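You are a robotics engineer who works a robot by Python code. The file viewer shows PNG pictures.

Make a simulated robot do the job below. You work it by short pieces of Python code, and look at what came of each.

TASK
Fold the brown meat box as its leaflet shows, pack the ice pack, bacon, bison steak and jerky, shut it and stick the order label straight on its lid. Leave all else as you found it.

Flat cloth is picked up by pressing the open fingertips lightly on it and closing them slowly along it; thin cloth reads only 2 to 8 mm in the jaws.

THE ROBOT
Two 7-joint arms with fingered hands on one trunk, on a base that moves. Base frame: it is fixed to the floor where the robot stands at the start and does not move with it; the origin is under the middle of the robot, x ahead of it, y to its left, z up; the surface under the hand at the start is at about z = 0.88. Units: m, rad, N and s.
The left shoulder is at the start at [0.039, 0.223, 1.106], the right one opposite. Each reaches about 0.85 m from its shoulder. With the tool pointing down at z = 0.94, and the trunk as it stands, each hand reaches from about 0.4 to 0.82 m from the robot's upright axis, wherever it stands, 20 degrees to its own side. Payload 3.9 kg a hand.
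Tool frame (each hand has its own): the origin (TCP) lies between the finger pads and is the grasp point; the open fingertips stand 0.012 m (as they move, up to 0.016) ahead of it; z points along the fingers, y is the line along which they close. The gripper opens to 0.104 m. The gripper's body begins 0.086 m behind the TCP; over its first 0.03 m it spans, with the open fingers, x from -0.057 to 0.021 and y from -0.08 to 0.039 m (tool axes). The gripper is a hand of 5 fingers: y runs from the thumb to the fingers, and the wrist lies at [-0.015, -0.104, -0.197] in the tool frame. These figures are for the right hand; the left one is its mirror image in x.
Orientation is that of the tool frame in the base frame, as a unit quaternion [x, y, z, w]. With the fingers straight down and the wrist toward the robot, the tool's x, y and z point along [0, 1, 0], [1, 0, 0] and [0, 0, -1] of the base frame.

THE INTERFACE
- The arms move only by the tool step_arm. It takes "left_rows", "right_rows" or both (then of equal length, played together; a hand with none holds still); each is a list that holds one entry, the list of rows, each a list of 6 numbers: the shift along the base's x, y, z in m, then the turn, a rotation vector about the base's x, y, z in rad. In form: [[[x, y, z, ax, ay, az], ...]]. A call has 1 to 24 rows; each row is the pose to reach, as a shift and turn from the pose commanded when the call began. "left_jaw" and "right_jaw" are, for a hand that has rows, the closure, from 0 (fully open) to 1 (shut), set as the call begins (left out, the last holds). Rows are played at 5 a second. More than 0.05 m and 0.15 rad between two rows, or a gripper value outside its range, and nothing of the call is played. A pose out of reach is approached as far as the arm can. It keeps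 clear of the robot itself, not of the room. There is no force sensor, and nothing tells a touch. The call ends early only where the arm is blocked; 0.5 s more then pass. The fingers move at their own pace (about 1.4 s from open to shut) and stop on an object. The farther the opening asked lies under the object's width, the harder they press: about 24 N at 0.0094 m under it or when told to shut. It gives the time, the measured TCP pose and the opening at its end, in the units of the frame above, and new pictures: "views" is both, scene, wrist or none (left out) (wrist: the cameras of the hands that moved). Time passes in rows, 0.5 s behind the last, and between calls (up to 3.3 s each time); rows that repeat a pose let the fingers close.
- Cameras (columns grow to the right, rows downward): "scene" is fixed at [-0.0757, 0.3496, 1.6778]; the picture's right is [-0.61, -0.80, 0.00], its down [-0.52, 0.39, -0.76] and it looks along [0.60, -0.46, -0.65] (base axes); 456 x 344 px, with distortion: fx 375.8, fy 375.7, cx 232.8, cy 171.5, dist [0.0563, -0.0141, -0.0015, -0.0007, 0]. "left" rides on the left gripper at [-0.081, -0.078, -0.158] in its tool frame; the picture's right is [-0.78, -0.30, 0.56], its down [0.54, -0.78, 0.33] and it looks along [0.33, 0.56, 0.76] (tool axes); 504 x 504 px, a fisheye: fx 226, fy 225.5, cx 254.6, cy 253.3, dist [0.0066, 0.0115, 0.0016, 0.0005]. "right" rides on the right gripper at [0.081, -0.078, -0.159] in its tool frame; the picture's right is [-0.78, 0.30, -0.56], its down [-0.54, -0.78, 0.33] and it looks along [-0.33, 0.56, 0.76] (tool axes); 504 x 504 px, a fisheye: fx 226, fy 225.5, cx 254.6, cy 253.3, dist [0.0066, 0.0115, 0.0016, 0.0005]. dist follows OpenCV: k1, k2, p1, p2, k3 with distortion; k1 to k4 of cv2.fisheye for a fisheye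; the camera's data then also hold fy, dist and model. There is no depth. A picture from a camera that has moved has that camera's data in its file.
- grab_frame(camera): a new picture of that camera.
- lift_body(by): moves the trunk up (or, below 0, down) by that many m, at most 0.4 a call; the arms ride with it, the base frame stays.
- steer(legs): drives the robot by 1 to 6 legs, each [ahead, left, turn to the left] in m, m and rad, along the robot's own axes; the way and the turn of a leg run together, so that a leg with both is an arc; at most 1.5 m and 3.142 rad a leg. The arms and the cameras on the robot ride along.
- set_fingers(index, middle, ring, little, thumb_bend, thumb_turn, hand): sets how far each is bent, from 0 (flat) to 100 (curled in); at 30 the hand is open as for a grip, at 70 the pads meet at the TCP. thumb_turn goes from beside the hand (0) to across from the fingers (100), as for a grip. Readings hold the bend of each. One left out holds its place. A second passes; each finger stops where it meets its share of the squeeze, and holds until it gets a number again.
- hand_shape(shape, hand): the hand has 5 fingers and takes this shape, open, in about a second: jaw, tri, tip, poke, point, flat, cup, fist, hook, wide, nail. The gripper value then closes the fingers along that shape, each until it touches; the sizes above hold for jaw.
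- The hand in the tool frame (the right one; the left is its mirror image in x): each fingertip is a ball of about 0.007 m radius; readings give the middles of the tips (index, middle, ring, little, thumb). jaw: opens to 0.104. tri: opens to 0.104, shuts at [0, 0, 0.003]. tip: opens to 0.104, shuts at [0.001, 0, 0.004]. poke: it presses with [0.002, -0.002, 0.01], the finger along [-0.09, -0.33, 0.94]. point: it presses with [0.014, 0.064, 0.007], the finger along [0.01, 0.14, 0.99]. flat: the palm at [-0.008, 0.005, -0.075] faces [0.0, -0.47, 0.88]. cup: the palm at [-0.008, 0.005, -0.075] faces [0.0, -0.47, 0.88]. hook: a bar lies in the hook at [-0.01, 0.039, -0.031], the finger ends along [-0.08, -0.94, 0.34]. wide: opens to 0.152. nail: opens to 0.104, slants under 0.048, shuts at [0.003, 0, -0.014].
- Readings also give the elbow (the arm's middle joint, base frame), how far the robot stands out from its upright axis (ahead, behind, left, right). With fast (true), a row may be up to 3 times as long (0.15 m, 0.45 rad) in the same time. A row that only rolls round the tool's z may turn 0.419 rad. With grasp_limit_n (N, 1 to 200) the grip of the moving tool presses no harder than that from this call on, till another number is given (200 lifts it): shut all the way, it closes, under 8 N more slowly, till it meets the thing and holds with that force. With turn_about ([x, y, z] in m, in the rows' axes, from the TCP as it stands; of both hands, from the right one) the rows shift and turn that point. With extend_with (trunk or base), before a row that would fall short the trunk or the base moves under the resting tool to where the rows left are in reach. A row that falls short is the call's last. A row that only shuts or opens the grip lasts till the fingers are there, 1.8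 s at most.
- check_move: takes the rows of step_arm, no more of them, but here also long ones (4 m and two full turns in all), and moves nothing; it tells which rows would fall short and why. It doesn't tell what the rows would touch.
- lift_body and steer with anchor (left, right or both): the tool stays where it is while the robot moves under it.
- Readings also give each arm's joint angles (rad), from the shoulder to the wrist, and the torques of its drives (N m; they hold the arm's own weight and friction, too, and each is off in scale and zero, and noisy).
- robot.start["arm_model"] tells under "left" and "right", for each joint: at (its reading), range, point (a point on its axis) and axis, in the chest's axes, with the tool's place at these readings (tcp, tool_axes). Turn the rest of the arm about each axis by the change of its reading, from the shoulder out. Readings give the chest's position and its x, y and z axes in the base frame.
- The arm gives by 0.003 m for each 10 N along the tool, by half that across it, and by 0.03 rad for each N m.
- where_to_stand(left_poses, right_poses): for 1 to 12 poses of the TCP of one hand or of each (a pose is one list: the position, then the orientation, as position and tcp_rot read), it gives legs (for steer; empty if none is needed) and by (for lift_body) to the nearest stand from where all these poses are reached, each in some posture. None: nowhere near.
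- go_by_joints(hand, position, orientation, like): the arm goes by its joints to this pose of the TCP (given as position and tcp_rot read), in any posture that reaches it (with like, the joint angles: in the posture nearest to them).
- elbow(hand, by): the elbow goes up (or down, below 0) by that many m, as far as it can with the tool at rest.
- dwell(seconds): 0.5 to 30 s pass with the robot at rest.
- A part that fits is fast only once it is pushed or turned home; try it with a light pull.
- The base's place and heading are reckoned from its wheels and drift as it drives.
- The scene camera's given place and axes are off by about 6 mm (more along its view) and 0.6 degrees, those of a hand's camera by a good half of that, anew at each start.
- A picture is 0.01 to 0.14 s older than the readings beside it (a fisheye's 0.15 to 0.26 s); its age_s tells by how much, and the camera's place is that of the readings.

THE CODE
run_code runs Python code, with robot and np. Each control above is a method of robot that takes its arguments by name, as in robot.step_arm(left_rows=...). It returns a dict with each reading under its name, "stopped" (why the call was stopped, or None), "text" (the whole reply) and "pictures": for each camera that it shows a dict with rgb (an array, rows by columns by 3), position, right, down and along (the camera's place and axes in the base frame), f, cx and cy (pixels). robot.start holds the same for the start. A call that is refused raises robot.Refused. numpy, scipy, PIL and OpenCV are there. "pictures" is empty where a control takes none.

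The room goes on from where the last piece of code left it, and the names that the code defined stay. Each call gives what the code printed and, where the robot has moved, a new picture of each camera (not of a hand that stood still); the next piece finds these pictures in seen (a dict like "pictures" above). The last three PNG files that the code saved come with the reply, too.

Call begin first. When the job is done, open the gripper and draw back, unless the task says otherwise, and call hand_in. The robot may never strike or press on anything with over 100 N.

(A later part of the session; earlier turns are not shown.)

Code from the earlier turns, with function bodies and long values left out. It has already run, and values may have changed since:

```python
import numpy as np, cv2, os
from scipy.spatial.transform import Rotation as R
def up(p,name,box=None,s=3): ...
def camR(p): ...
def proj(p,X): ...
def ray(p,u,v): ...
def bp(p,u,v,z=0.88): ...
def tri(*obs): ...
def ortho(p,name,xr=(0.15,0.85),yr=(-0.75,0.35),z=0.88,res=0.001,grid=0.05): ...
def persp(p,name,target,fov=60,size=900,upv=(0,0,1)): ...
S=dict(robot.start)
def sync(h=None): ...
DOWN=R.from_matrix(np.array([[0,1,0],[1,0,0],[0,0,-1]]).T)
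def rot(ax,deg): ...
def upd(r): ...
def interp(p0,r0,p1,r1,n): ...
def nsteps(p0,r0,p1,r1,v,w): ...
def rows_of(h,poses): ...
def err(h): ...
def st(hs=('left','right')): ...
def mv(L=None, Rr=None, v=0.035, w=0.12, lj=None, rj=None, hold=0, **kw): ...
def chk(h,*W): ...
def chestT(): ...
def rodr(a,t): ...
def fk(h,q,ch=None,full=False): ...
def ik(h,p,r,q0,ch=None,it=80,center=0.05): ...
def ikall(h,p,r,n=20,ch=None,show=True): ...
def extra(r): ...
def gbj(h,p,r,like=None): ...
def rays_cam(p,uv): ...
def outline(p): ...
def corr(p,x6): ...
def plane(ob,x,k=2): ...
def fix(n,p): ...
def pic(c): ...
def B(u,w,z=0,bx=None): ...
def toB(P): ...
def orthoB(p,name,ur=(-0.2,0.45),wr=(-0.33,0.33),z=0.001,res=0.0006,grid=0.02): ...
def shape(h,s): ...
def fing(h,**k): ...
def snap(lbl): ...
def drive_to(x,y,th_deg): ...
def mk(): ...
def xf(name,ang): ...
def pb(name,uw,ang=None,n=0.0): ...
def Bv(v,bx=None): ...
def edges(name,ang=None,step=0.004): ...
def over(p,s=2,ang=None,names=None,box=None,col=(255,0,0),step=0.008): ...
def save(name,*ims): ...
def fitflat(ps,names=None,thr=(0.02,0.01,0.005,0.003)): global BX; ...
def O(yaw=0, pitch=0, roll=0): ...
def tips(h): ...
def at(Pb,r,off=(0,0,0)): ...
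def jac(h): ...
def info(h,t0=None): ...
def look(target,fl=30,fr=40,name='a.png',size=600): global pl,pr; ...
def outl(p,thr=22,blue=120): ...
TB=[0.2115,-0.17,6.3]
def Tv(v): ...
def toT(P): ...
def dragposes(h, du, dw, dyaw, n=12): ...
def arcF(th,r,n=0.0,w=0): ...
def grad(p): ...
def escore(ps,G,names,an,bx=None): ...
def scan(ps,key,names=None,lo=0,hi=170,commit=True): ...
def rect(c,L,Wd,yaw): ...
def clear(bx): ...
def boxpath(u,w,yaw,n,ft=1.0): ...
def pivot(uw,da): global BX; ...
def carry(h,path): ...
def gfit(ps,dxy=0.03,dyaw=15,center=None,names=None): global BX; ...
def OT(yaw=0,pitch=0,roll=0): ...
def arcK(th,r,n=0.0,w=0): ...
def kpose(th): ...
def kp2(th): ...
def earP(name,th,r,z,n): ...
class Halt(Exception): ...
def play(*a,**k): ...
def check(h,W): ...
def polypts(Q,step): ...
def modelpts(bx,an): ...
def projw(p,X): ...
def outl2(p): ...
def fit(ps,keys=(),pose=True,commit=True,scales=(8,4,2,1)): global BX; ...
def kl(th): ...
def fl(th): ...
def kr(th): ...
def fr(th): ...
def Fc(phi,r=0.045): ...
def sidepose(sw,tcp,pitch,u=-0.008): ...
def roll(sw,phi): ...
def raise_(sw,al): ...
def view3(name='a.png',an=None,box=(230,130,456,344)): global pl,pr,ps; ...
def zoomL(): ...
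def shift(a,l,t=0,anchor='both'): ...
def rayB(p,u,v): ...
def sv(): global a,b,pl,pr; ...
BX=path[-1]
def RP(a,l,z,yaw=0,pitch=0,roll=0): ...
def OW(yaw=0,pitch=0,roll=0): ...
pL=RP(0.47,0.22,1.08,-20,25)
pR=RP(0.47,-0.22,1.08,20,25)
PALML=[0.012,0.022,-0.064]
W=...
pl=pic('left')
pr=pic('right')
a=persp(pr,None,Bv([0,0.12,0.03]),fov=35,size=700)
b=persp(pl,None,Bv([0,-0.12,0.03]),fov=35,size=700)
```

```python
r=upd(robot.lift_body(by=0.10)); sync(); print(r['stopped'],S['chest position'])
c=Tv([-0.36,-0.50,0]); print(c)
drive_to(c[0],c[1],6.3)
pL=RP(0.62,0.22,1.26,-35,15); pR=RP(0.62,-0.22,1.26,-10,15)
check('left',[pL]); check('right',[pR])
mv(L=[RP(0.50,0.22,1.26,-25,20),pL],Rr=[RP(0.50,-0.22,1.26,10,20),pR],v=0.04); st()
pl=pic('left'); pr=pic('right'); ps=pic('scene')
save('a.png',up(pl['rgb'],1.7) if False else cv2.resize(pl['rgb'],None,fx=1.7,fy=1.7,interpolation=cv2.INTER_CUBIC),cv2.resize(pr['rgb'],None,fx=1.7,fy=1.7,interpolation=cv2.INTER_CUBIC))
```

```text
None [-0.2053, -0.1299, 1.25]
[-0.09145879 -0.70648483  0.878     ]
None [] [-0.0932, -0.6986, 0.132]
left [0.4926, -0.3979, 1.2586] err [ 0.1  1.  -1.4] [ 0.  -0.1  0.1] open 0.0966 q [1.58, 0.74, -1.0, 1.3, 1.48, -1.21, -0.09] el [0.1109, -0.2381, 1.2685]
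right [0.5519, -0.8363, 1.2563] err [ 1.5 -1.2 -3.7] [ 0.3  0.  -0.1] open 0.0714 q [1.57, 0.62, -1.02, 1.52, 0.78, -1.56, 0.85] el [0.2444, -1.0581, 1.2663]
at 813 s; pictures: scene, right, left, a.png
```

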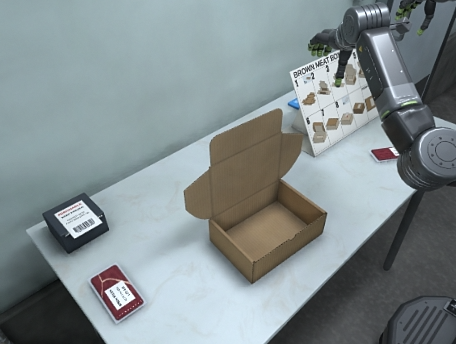

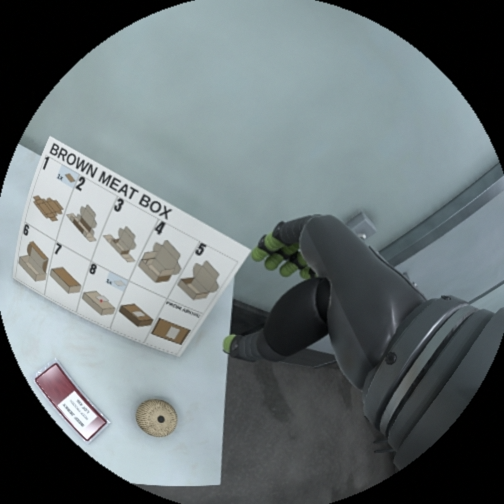

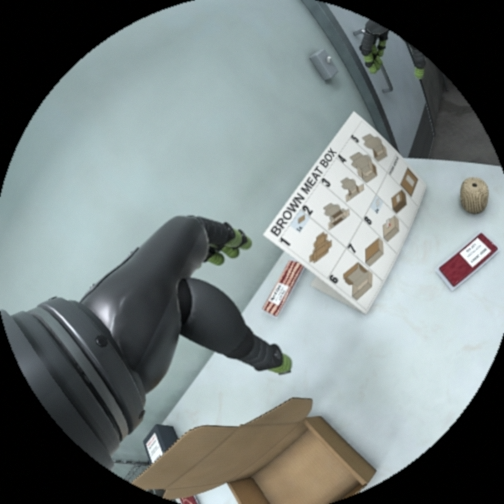

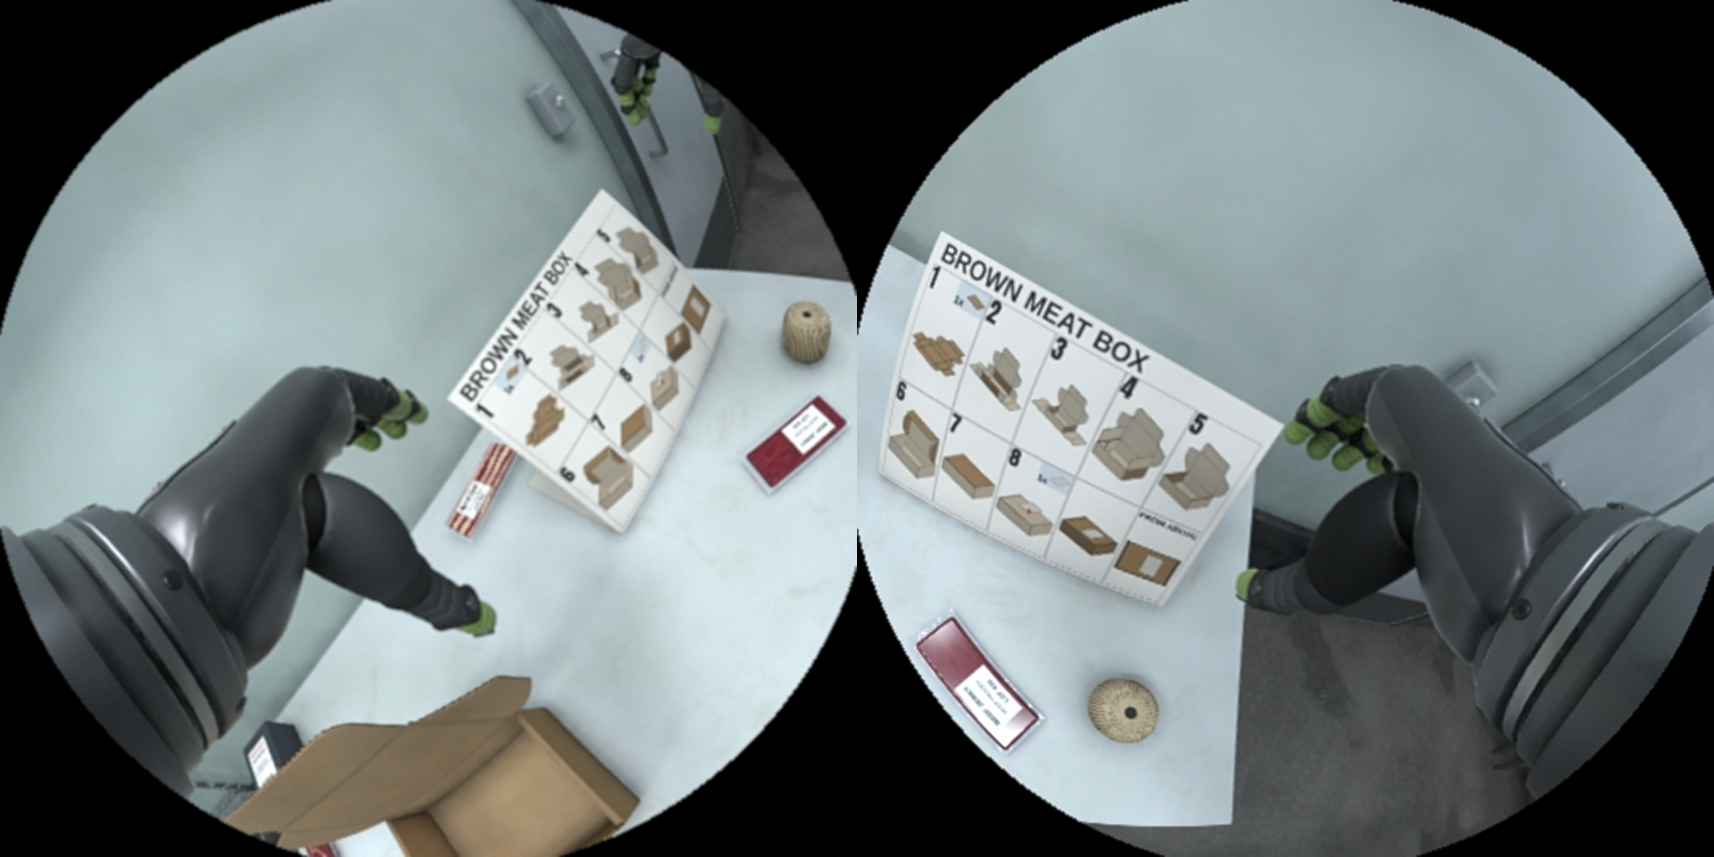

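```python
Lp=dict(tl=(447,397),tr=(602,189),bl=(624,533),br=(728,315)); Rp=dict(tl=(84,232),tr=(427,427),bl=(21,475),br=(307,606))
C={}
def tri2(obs):
    A=np.zeros((3,3)); b=np.zeros(3)
    for p,(u,v) in obs:
        d=ray(p,u,v); M=np.eye(3)-np.outer(d,d); A+=M; b+=M@np.array(p['position'])
    X=np.linalg.solve(A,b); return X,[np.round(proj(p,X)-uv,1) for p,uv in obs]
f=lambda q:(np.array(q)+0.5)/1.7-0.5
for k in Lp:
    C[k],res=tri2([(pl,f(Lp[k])),(pr,f(Rp[k]))]); print(k,C[k].round(3),toT(C[k]).round(3),res)
print('rear',bp(pl,*f((528,484)),0.879))
# rectify the leaflet
U,V=np.meshgrid(np.linspace(0,1,1720),np.linspace(0,1,1200))
X=(C['tl']*((1-U)*(1-V))[...,None]+C['tr']*(U*(1-V))[...,None]+C['bl']*((1-U)*V)[...,None]+C['br']*(U*V)[...,None])
uv=proj(pr,X).astype(np.float32); save('a.png',cv2.remap(np.ascontiguousarray(pr['rgb']),uv[...,0],uv[...,1],cv2.INTER_CUBIC))
```

```text
tl [ 0.707 -0.476  1.143] [ 0.459 -0.359  0.265] [array([0.4, 0.3]), array([ 0.2, -0.5])]
tr [ 0.741 -0.897  1.141] [ 0.447 -0.781  0.263] [array([0.1, 0. ]), array([ 0. , -0.1])]
bl [ 0.556 -0.491  0.882] [ 0.307 -0.356  0.004] [array([0.1, 0.1]), array([ 0.1, -0.1])]
br [ 0.589 -0.91   0.882] [ 0.294 -0.777  0.004] [array([-0.9, -0.1]), array([-0.1,  1.2])]
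rear [ 0.74693433 -0.4741095   0.879     ]
at 813 s; pictures: a.png
```

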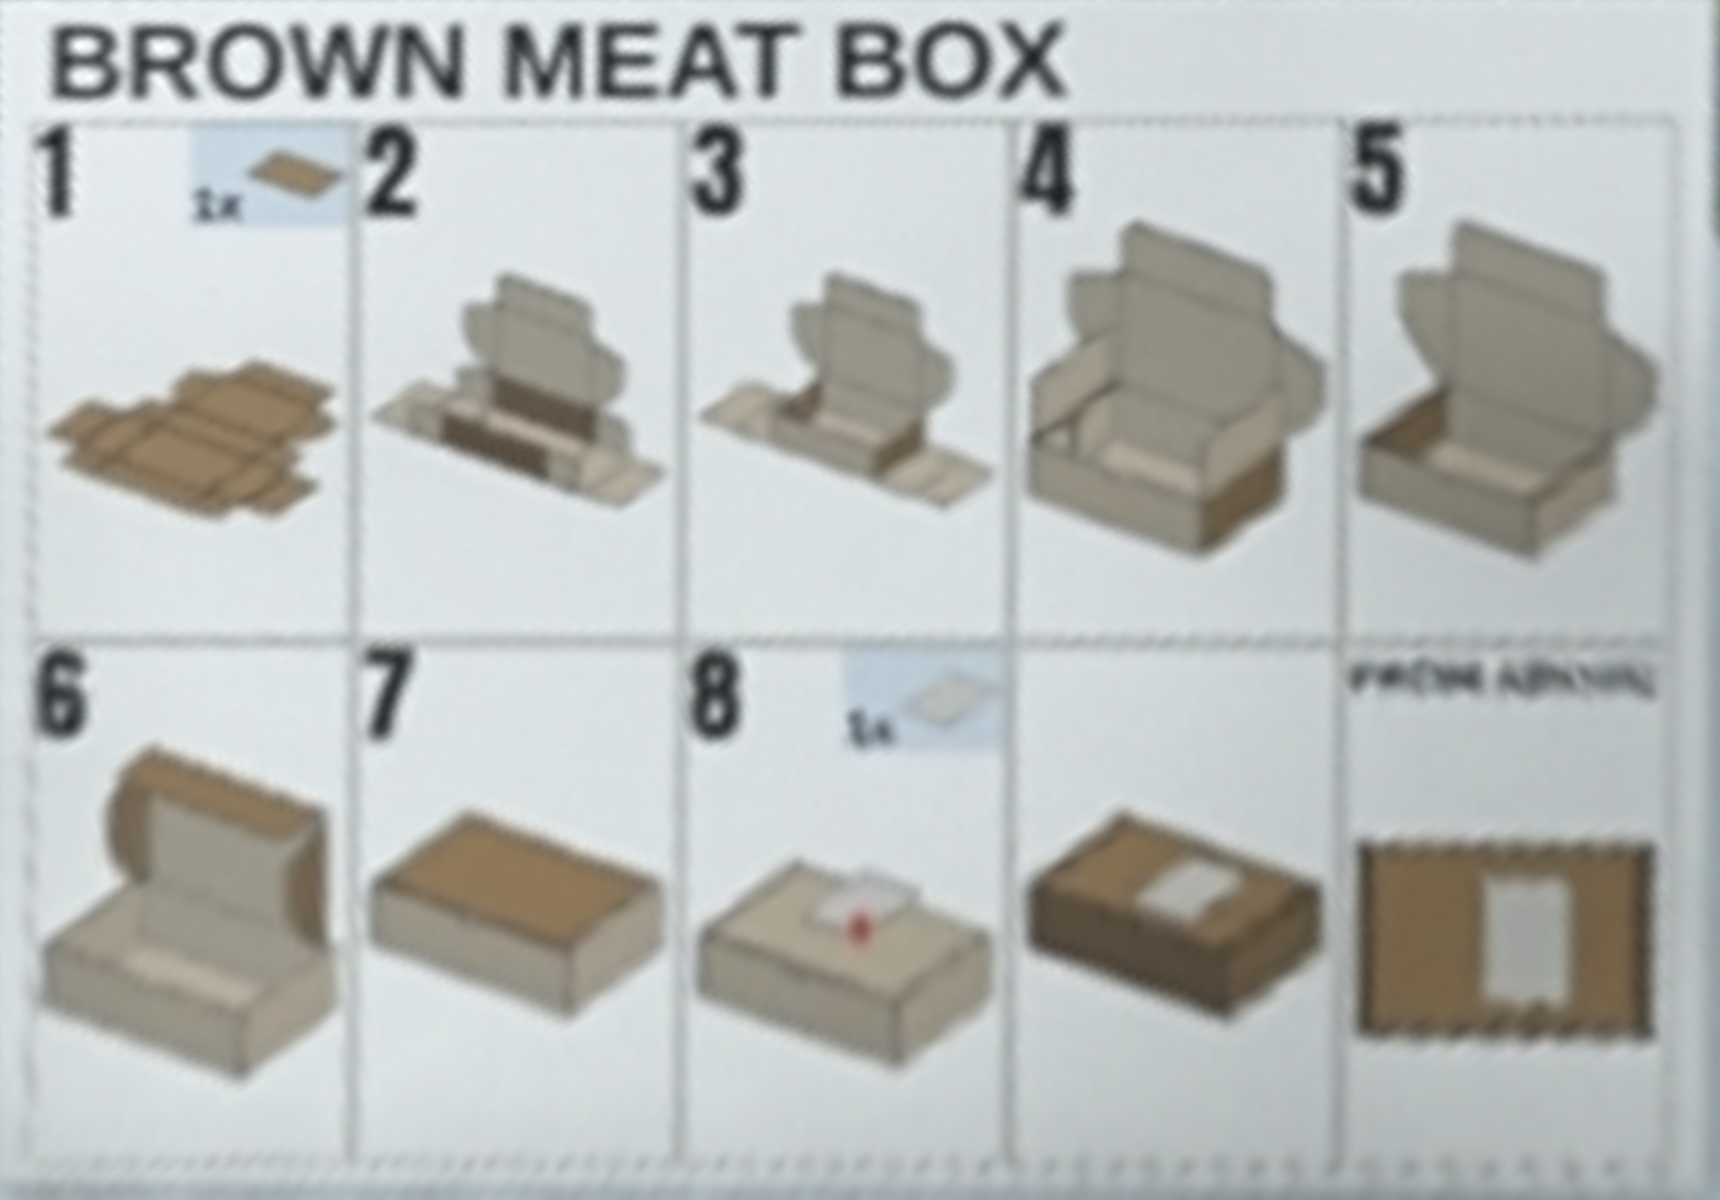

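```python
pr0=pr; pl0=pl
pL=RP(0.45,0.20,1.24,-20,20); pR=RP(0.42,-0.42,1.24,-70,15)
check('left',[pL]); check('right',[RP(0.5,-0.3,1.26,-40,15),pR])
mv(L=pL,Rr=[RP(0.5,-0.3,1.26,-40,15),pR],v=0.04); st()
pr=pic('right'); pl=pic('left')
ortho(pr,'b.png',xr=(-1.0,1.2),yr=(-2.6,-0.4),z=0.0,res=0.0025,grid=0.2)
save('a.png',cv2.resize(pr['rgb'],None,fx=1.7,fy=1.7,interpolation=cv2.INTER_CUBIC))
```

```text
left [0.3233, -0.4434, 1.2415] err [-3.3 -2.3  1.5] [ 0.4 -0.4  0.1] open 0.0966 q [1.5, 1.11, -0.96, 2.21, 1.19, -1.28, 0.75] el [0.0057, -0.1735, 1.2557]
right [0.3766, -1.0606, 1.2417] err [-1.8 -0.9  1.7] [-0.  -0.1  0.2] open 0.0714 q [2.36, 1.05, -2.04, 1.99, 1.13, -2.01, 1.84] el [0.1142, -1.1726, 1.3738]
at 819 s; pictures: scene, right, left, b.png, a.png
```

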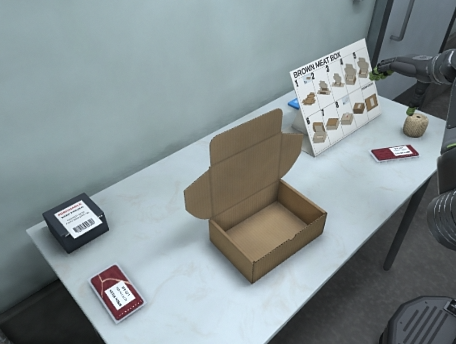

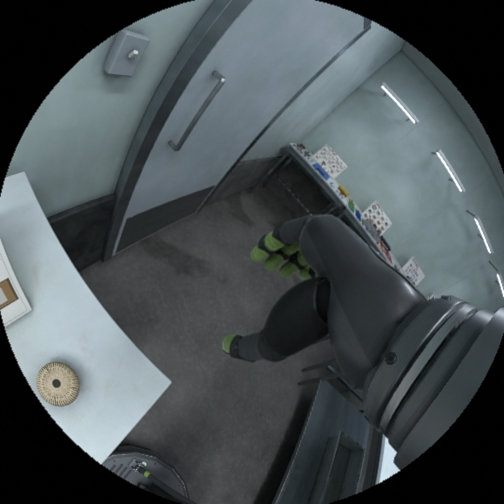

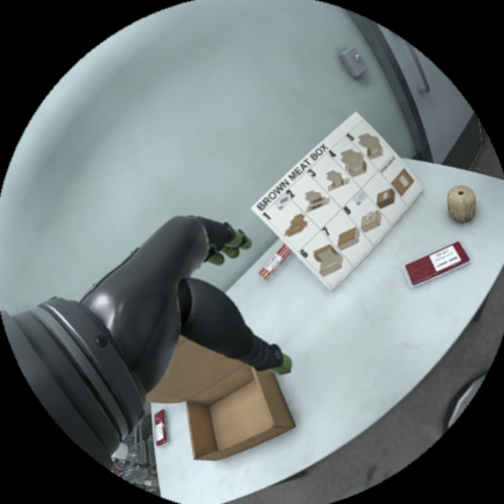

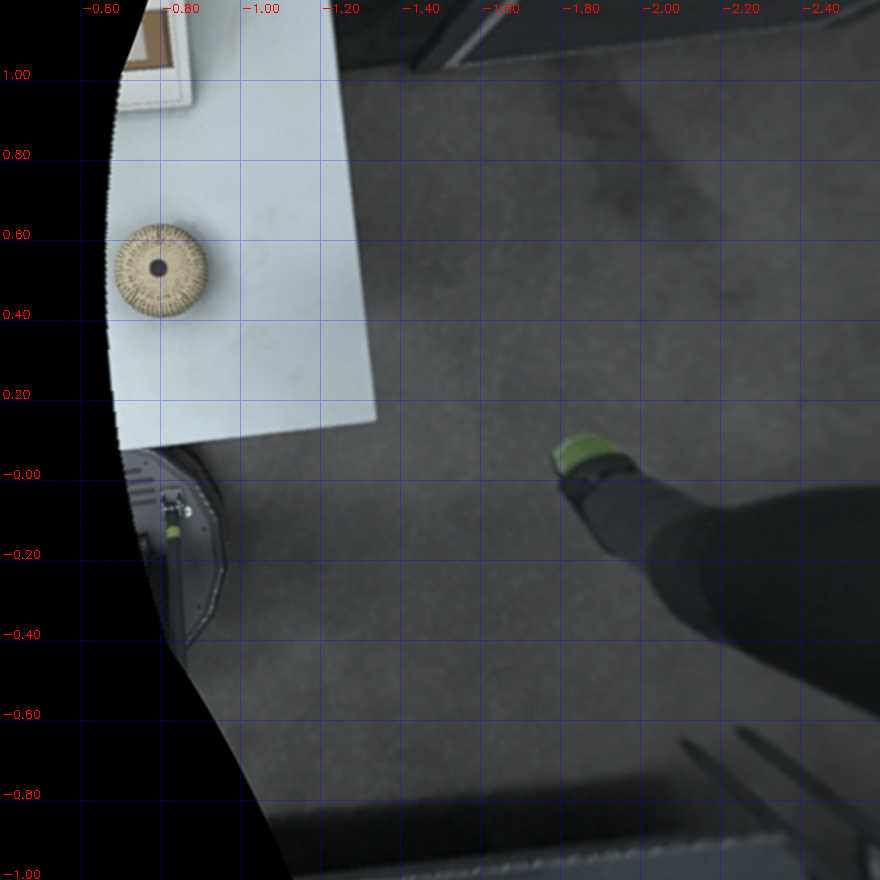

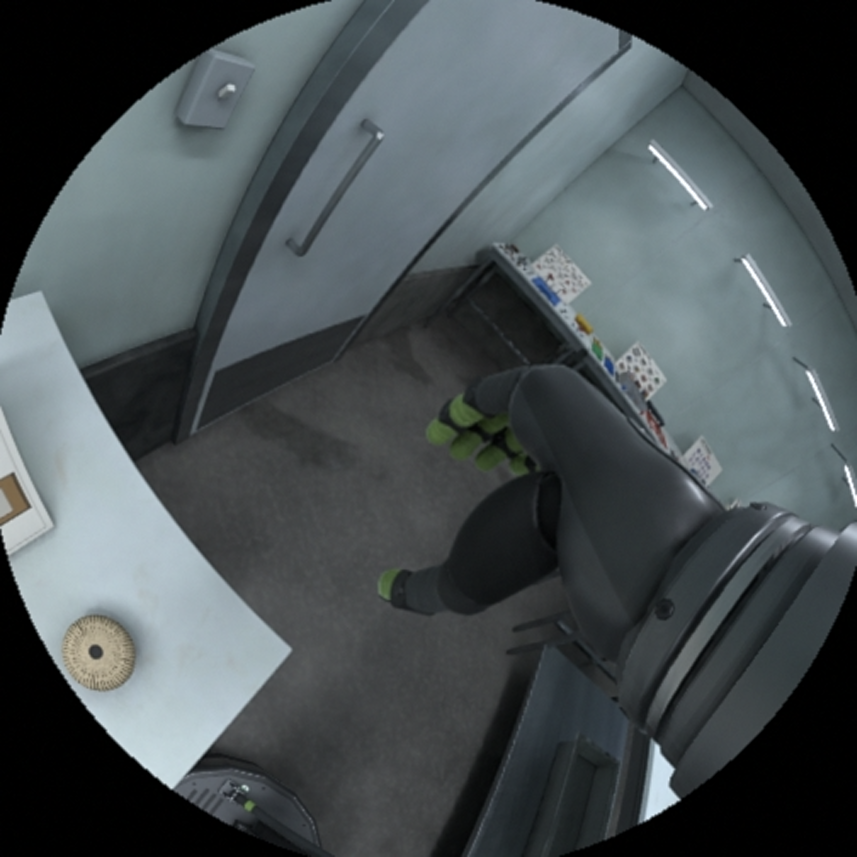

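```python
for q in ((292,651),(42,293)): print(toT(bp(pr,*f(q),0.878)).round(3))
print('twine',toT(bp(pr,*f((96,652)),0.95)).round(3))
pR=RP(0.45,-0.22,1.26,10,15); mv(Rr=pR,v=0.04)
c=Tv([-0.36,-1.25,0]); drive_to(c[0],c[1],6.3)
c=Tv([-0.02,-1.36,0]); drive_to(c[0],c[1],6.3+55)
st(); print(toT(S['right_position']).round(3),toT(S['right_elbow']).round(3),toT(S['left_position']).round(3),toT(S['left_elbow']).round(3))
pr=pic('right'); pl=pic('left')
save('a.png',cv2.resize(pl['rgb'],None,fx=1.7,fy=1.7,interpolation=cv2.INTER_CUBIC),cv2.resize(pr['rgb'],None,fx=1.7,fy=1.7,interpolation=cv2.INTER_CUBIC))
```

```text
[-0.005 -0.904  0.   ]
[ 0.668 -0.904 -0.   ]
twine [ 0.146 -0.731  0.072]
None [] [-0.0059, -1.441, 0.128]
None [] [0.3333, -1.5235, 1.036]
left [0.3917, -1.0394, 1.2414] err [0. 0. 0.] [0. 0. 0.] open 0.0966 q [1.5, 1.12, -0.96, 2.21, 1.19, -1.28, 0.75] el [-0.018, -1.1206, 1.258]
right [0.7536, -1.2517, 1.2625] err [0. 0. 0.] [0. 0. 0.] open 0.0714 q [2.32, 1.1, -1.84, 2.13, 1.36, -1.15, 0.96] el [0.8379, -1.6694, 1.3677]
[ 0.42  -1.135  0.384] [ 0.458 -1.559  0.49 ] [ 0.084 -0.884  0.363] [-0.332 -0.92   0.38 ]
at 832 s; pictures: scene, right, left, a.png
```

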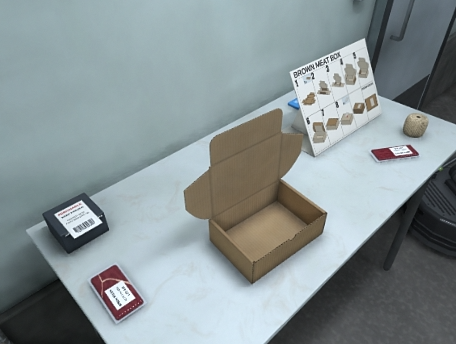

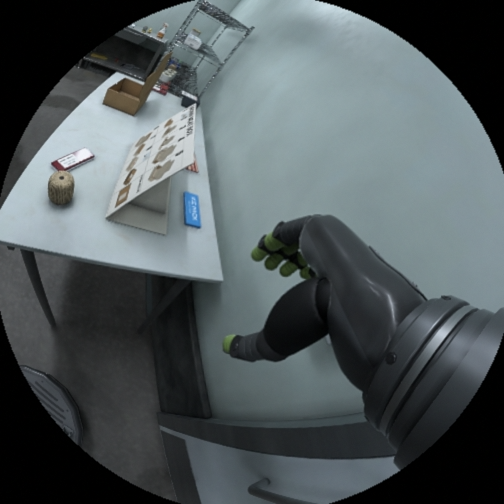

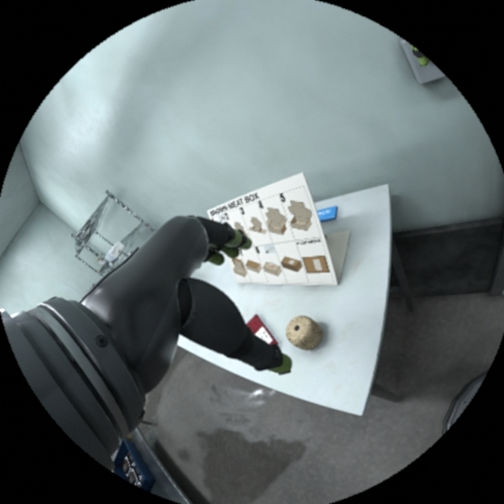

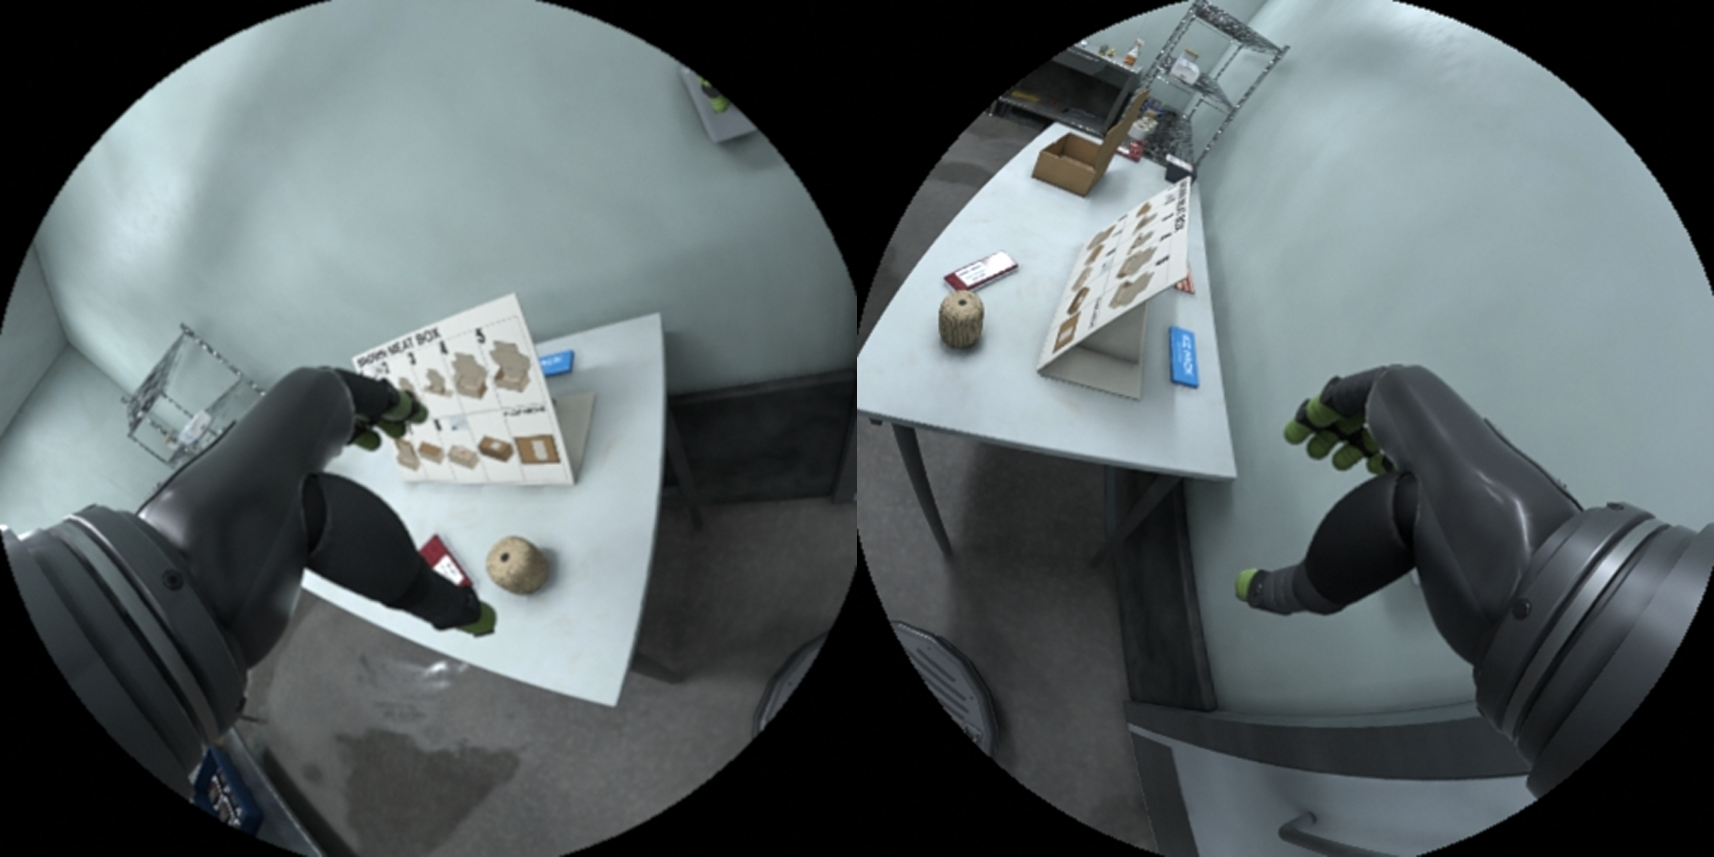

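```python
def orthoT(p,name,ur,wr,z=0.0,res=0.001,grid=0.05):
    global BX
    old=BX; BX=list(TB)
    try: return orthoB(p,name,ur,wr,z,res,grid)
    finally: BX=old
c1=bp(pl,*f((615,707)),0.878); c2=bp(pl,*f((659,313)),0.878); c2r=bp(pr,*f((1236-857,477)),0.878)
print(toT(c1).round(4),toT(c2).round(4),toT(c2r).round(4), toT(tri2([(pl,f((659,313))),(pr,f((1236-857,477)))])[0]).round(4))
for nm,a_,b_ in (('tr',(514,293),(1188-857,274)),('br',(573,484),(1037-857,371)),('rear',(595,394),(1142-857,397)),('ice far',(572,350),(1199-857,385)),('ice near',(574,370),(1172-857,381))):
    X,res=tri2([(pl,f(a_)),(pr,f(b_))]); print(nm,toT(X).round(4),res)
print('wall foot',[toT(bp(pr,*f((u-857,v)),0)).round(3) for u,v in ((1106,480),(1128,700))])
save('a.png',orthoT(pl,None,(-0.05,0.75),(-0.98,-0.3)),orthoT(pr,None,(-0.05,0.75),(-0.98,-0.3)))
```

```text
[-0.0035 -0.8934  0.    ] [ 0.6715 -0.9013 -0.    ] [ 0.6744 -0.9015  0.    ] [ 0.677  -0.8999 -0.0038]
tr [ 0.4513 -0.7679  0.2654] [array([-1. , -0.7]), array([-0.7,  1. ])]
br [ 0.303  -0.7584 -0.0011] [array([-0.1,  0.1]), array([0.1, 0.1])]
rear [ 0.4963 -0.7646 -0.0063] [array([-1.3, -0.9]), array([-0.9,  1.4])]
ice far [ 0.6154 -0.7096  0.0084] [array([-0.5, -0.2]), array([-0.2,  0.5])]
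ice near [ 0.5525 -0.7222  0.0109] [array([-0.9, -0.5]), array([-0.6,  1. ])]
wall foot [array([ 0.667, -0.489, -0.878]), array([ 0.671, -1.331, -0.878])]
at 832 s; pictures: a.png
```

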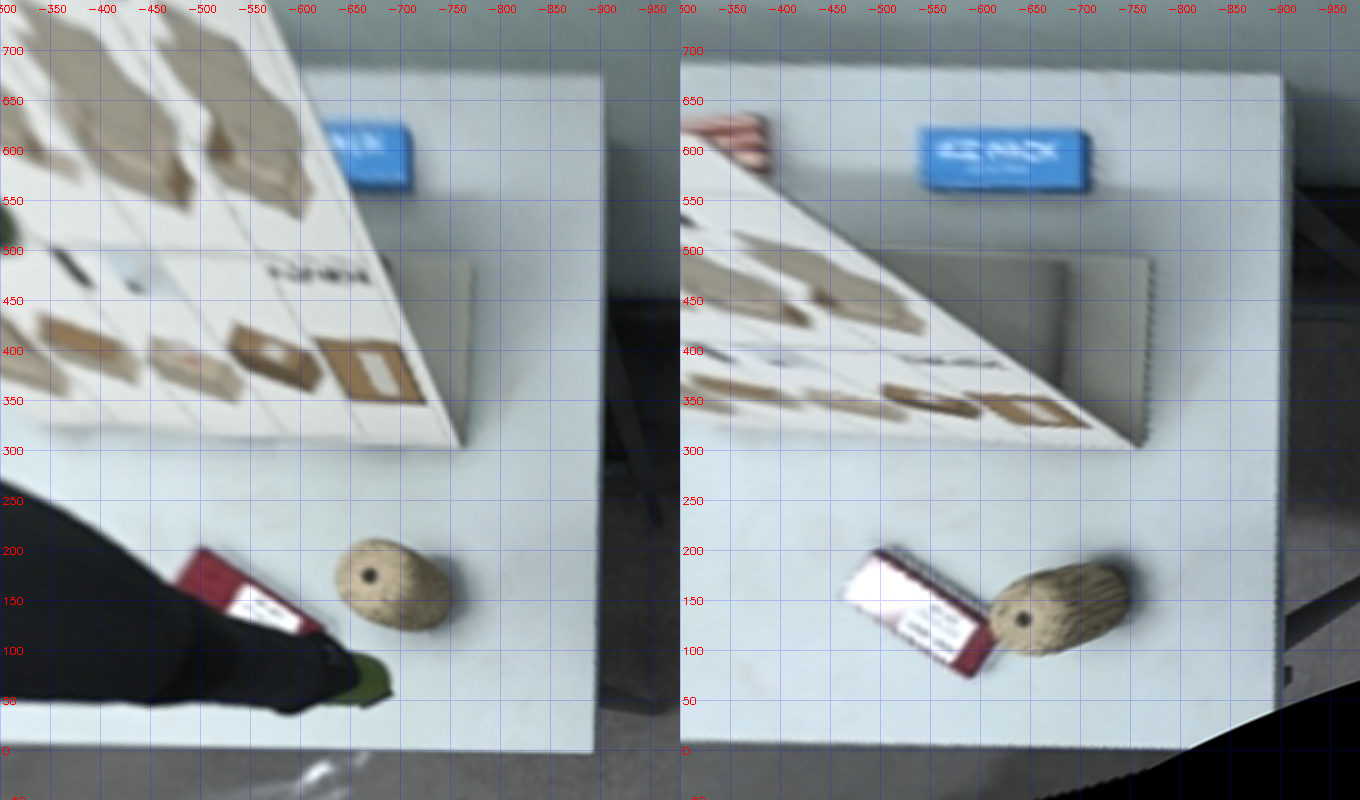

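```python
print('leg',toT(bp(pl,*f((680,680)),0)).round(3),toT(bp(pr,*f((950-857,556)),0)).round(3),'far leg',toT(bp(pl,*f((697,528)),0)).round(3))
print('switch',[ (lambda o,d:(toT(o+d*((0.64-toT(o)[0])/(toT(o+d)[0]-toT(o)[0]))).round(3)))(np.array(pl['position']),ray(pl,*f(q))) for q in ((718,141),(682,68))])
c=Tv([0.0,-1.22,0]); drive_to(c[0],c[1],6.3+88)
def stT():
    for h in ('left','right'):
        P,Q,pts,axs=fk(h,S[h+'_joint angles'],None,True)
        print(h,'tcp',toT(S[h+'_position']).round(3),'wrist',toT(pts[5]).round(3),'elbow',toT(S[h+'_elbow']).round(3),'sh',toT(pts[1]).round(3),'err',*err(h),'open',S[h+'_opening'])
stT()
def v2(name='a.png',s=1.7):
    global pl,pr
    pr=pic('right'); pl=pic('left')
    save(name,cv2.resize(pl['rgb'],None,fx=s,fy=s,interpolation=cv2.INTER_CUBIC),cv2.resize(pr['rgb'],None,fx=s,fy=s,interpolation=cv2.INTER_CUBIC))
v2()
```

```text
leg [ 0.071 -0.853 -0.878] [ 0.089 -0.852 -0.878] far leg [ 0.596 -0.84  -0.878]
switch [array([ 0.64 , -1.107,  0.293]), array([ 0.64 , -1.102,  0.406])]
None [] [0.3465, -1.3861, 1.629]
left tcp [-0.177 -0.77   0.365] wrist [-0.257 -0.917  0.514] elbow [-0.503 -1.033  0.378] sh [-0.225 -1.204  0.379] err [0. 0. 0.] [0. 0. 0.] open 0.0966
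right tcp [ 0.241 -0.787  0.383] wrist [ 0.274 -0.937  0.548] elbow [ 0.512 -1.119  0.488] sh [ 0.221 -1.227  0.38 ] err [0. 0. 0.] [0. 0. 0.] open 0.0714
at 836 s; pictures: scene, right, left, a.png
```

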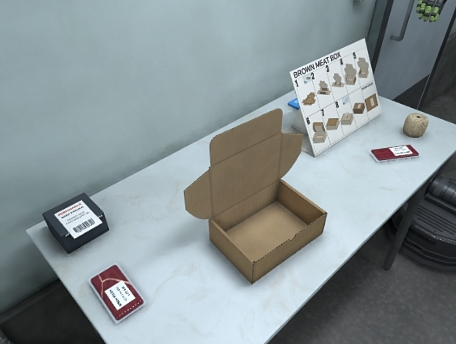

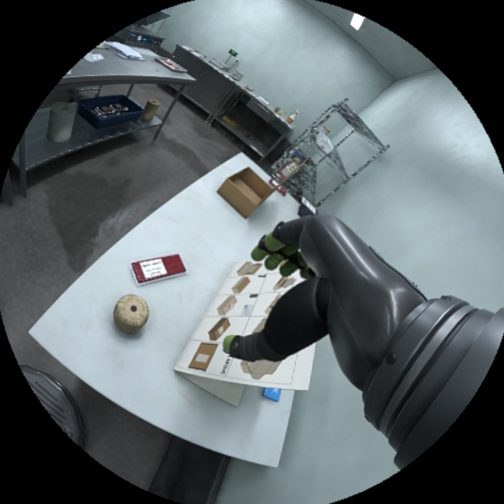

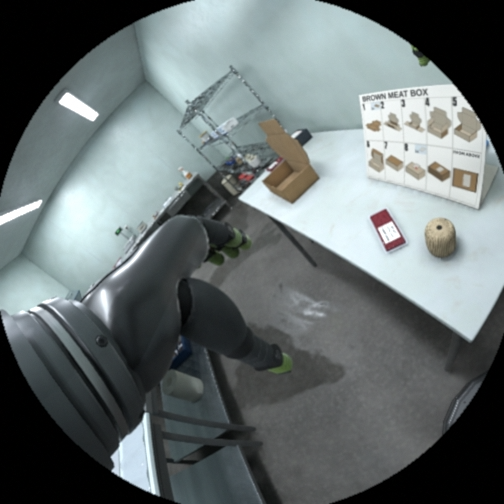

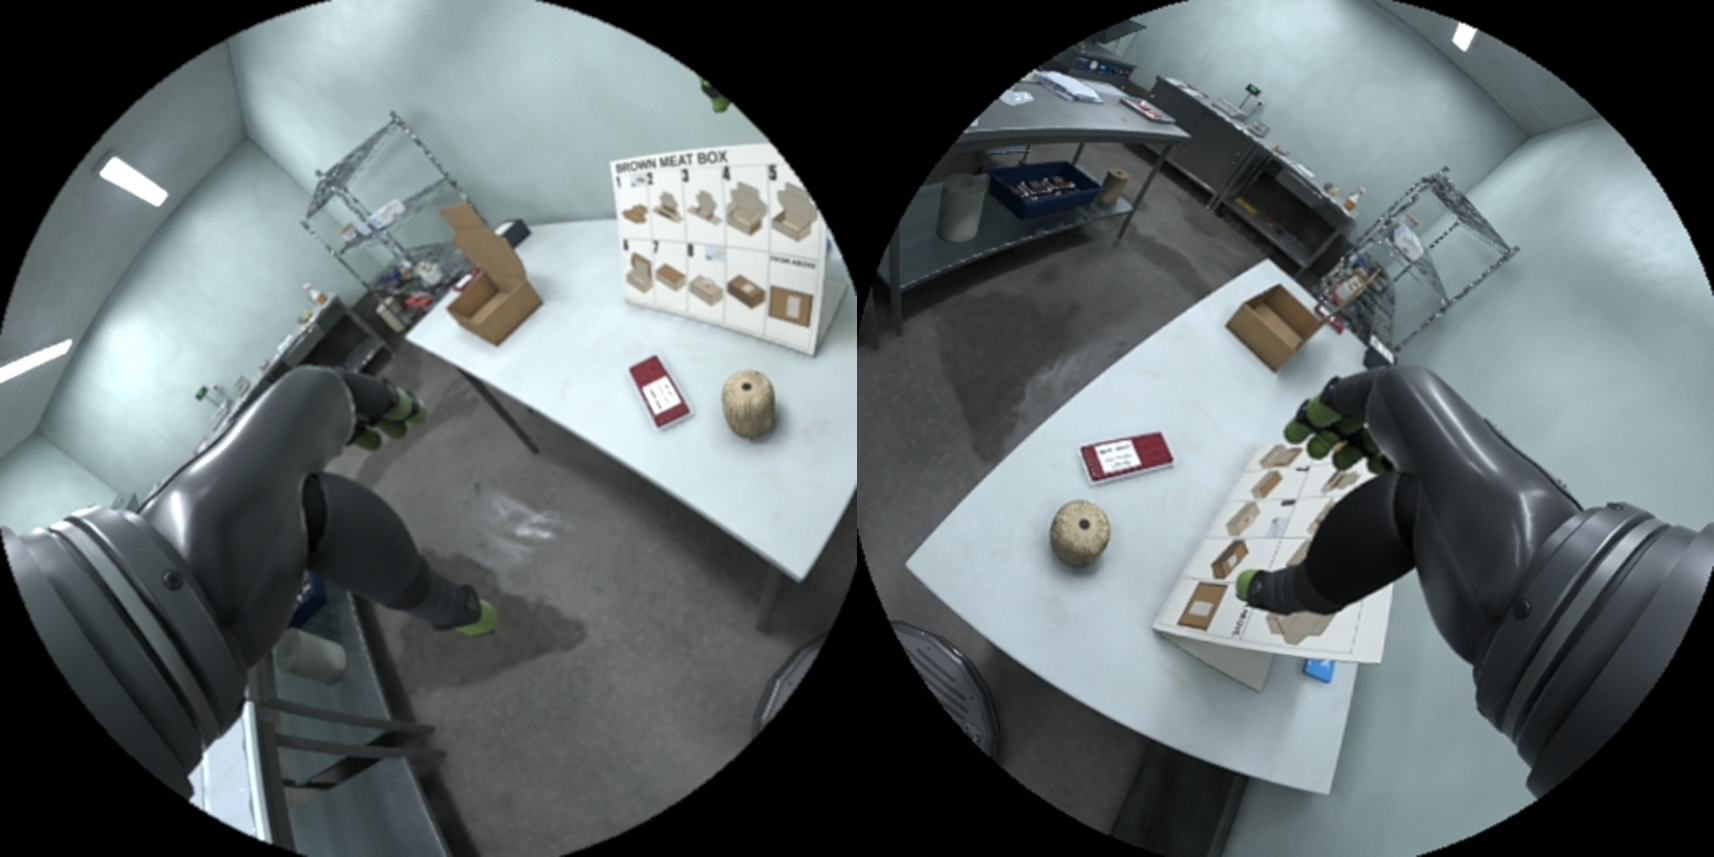

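```python
def atT(P,r,off=(0,0,0)): return (Tv(P)-r.apply(off),r)
W=[atT([0.40,-0.84,0.37],OT(85,5)),atT([0.54,-0.84,0.33],OT(88,0)),atT([0.56,-0.84,0.20],OT(90,0))]
check('right',W)
for w_ in W:
    mv(Rr=w_,rj=0.55,v=0.025); stT()
r=upd(robot.lift_body(by=-0.07)); sync(); stT()
v2()
```

```text
left tcp [-0.176 -0.77   0.365] wrist [-0.254 -0.918  0.515] elbow [-0.503 -1.033  0.378] sh [-0.222 -1.205  0.38 ] err [1.  0.1 0. ] [0.  0.2 0. ] open 0.0966
right tcp [ 0.4   -0.842  0.37 ] wrist [ 0.404 -0.965  0.558] elbow [ 0.548 -1.195  0.422] sh [ 0.224 -1.228  0.38 ] err [ 0.5 -2.4  0.4] [ 0.2 -0.1  0.1] open 0.0468
left tcp [-0.176 -0.77   0.364] wrist [-0.253 -0.918  0.515] elbow [-0.503 -1.033  0.378] sh [-0.221 -1.205  0.38 ] err [ 1.1  0.3 -1. ] [0.  0.2 0. ] open 0.0966
right tcp [ 0.541 -0.841  0.333] wrist [ 0.552 -0.947  0.531] elbow [ 0.551 -1.218  0.394] sh [ 0.224 -1.228  0.38 ] err [ 1.  -1.2  2.6] [ 0.  -0.2 -0.2] open 0.0468
left tcp [-0.176 -0.77   0.364] wrist [-0.254 -0.919  0.514] elbow [-0.503 -1.033  0.378] sh [-0.223 -1.206  0.379] err [ 1.3  0.2 -0.9] [0.  0.2 0. ] open 0.0966
right tcp [ 0.56  -0.842  0.203] wrist [ 0.574 -0.947  0.4  ] elbow [ 0.552 -1.249  0.373] sh [ 0.223 -1.229  0.379] err [ 0.6 -1.9  3.3] [ 0.  -0.3  0. ] open 0.0468
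left tcp [-0.176 -0.769  0.296] wrist [-0.256 -0.919  0.446] elbow [-0.481 -1.002  0.262] sh [-0.224 -1.197  0.308] err [0. 0. 0.] [0. 0. 0.] open 0.0966
right tcp [ 0.559 -0.842  0.133] wrist [ 0.573 -0.946  0.332] elbow [ 0.549 -1.244  0.32 ] sh [ 0.222 -1.22   0.308] err [0. 0. 0.] [0. 0. 0.] open 0.0468
at 846 s; pictures: scene, right, left, a.png
```

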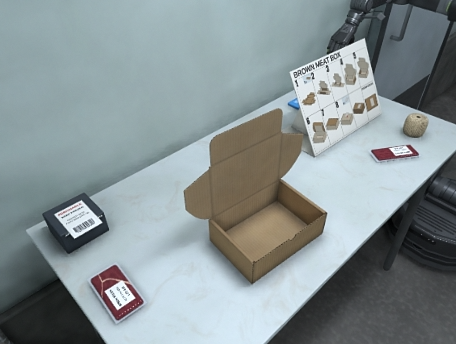

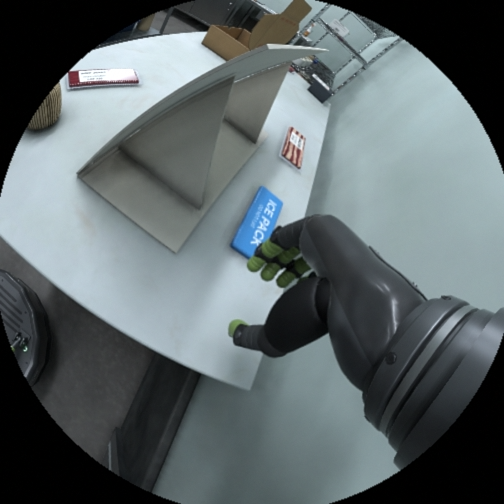

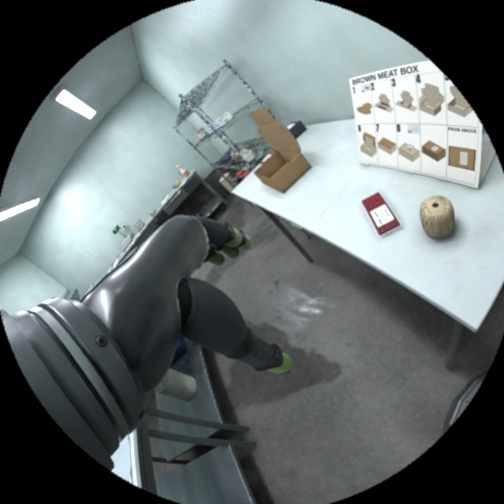

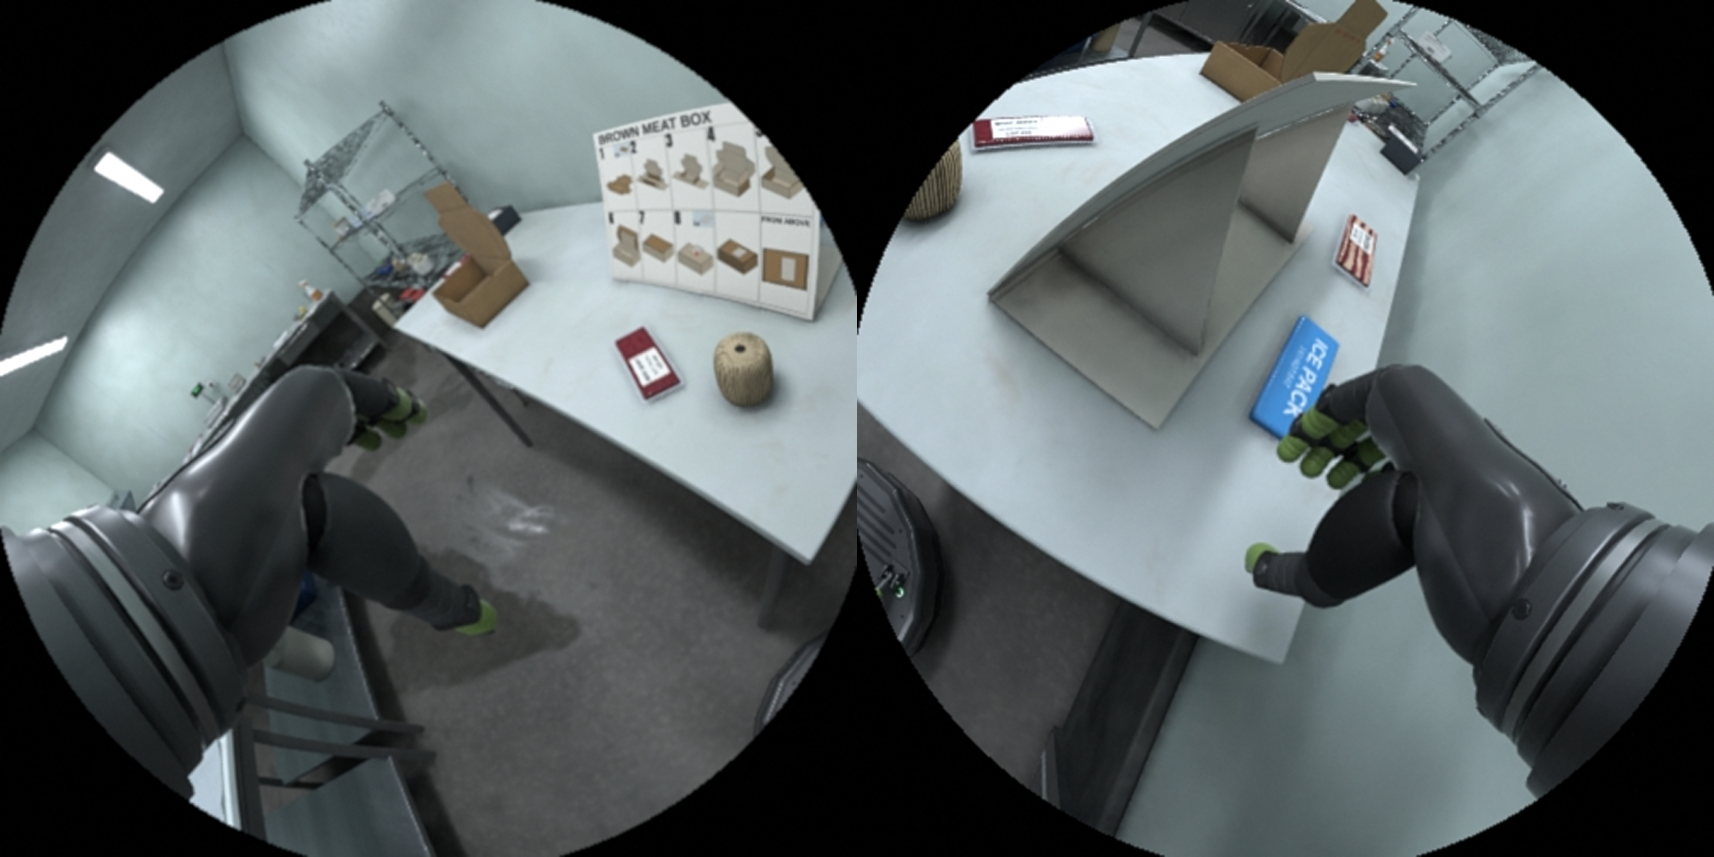

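```python
g=lambda u,v: f((u-857,v))
print('strut foot',toT(bp(pr,*g(1197,354),0.881)).round(3),'base corner',toT(bp(pr,*g(1157,429),0.879)).round(3))
o=np.array(pr['position']); 
def atw(q,w):
    d=ray(pr,*g(*q)); a_=toT(o); b_=toT(o+d)-a_; return (a_+b_*(w-a_[1])/b_[1]).round(3)
print('strut top',atw((1255,130),toT(bp(pr,*g(1197,354),0.881))[1]),'board top',atw((1417,83),-0.768))
a=persp(pr,None,Tv([0.57,-0.67,0.005]),fov=35,size=700)
save('a.png',orthoT(pr,None,(0.42,0.70),(-0.92,-0.2),z=0.012,res=0.0007,grid=0.02),a['rgb'])
```

```text
strut foot [ 0.488 -0.698  0.003] base corner [ 0.494 -0.783  0.001]
strut top [ 0.429 -0.698  0.204] board top [ 0.477 -0.768  0.285]
at 846 s; pictures: a.png
```

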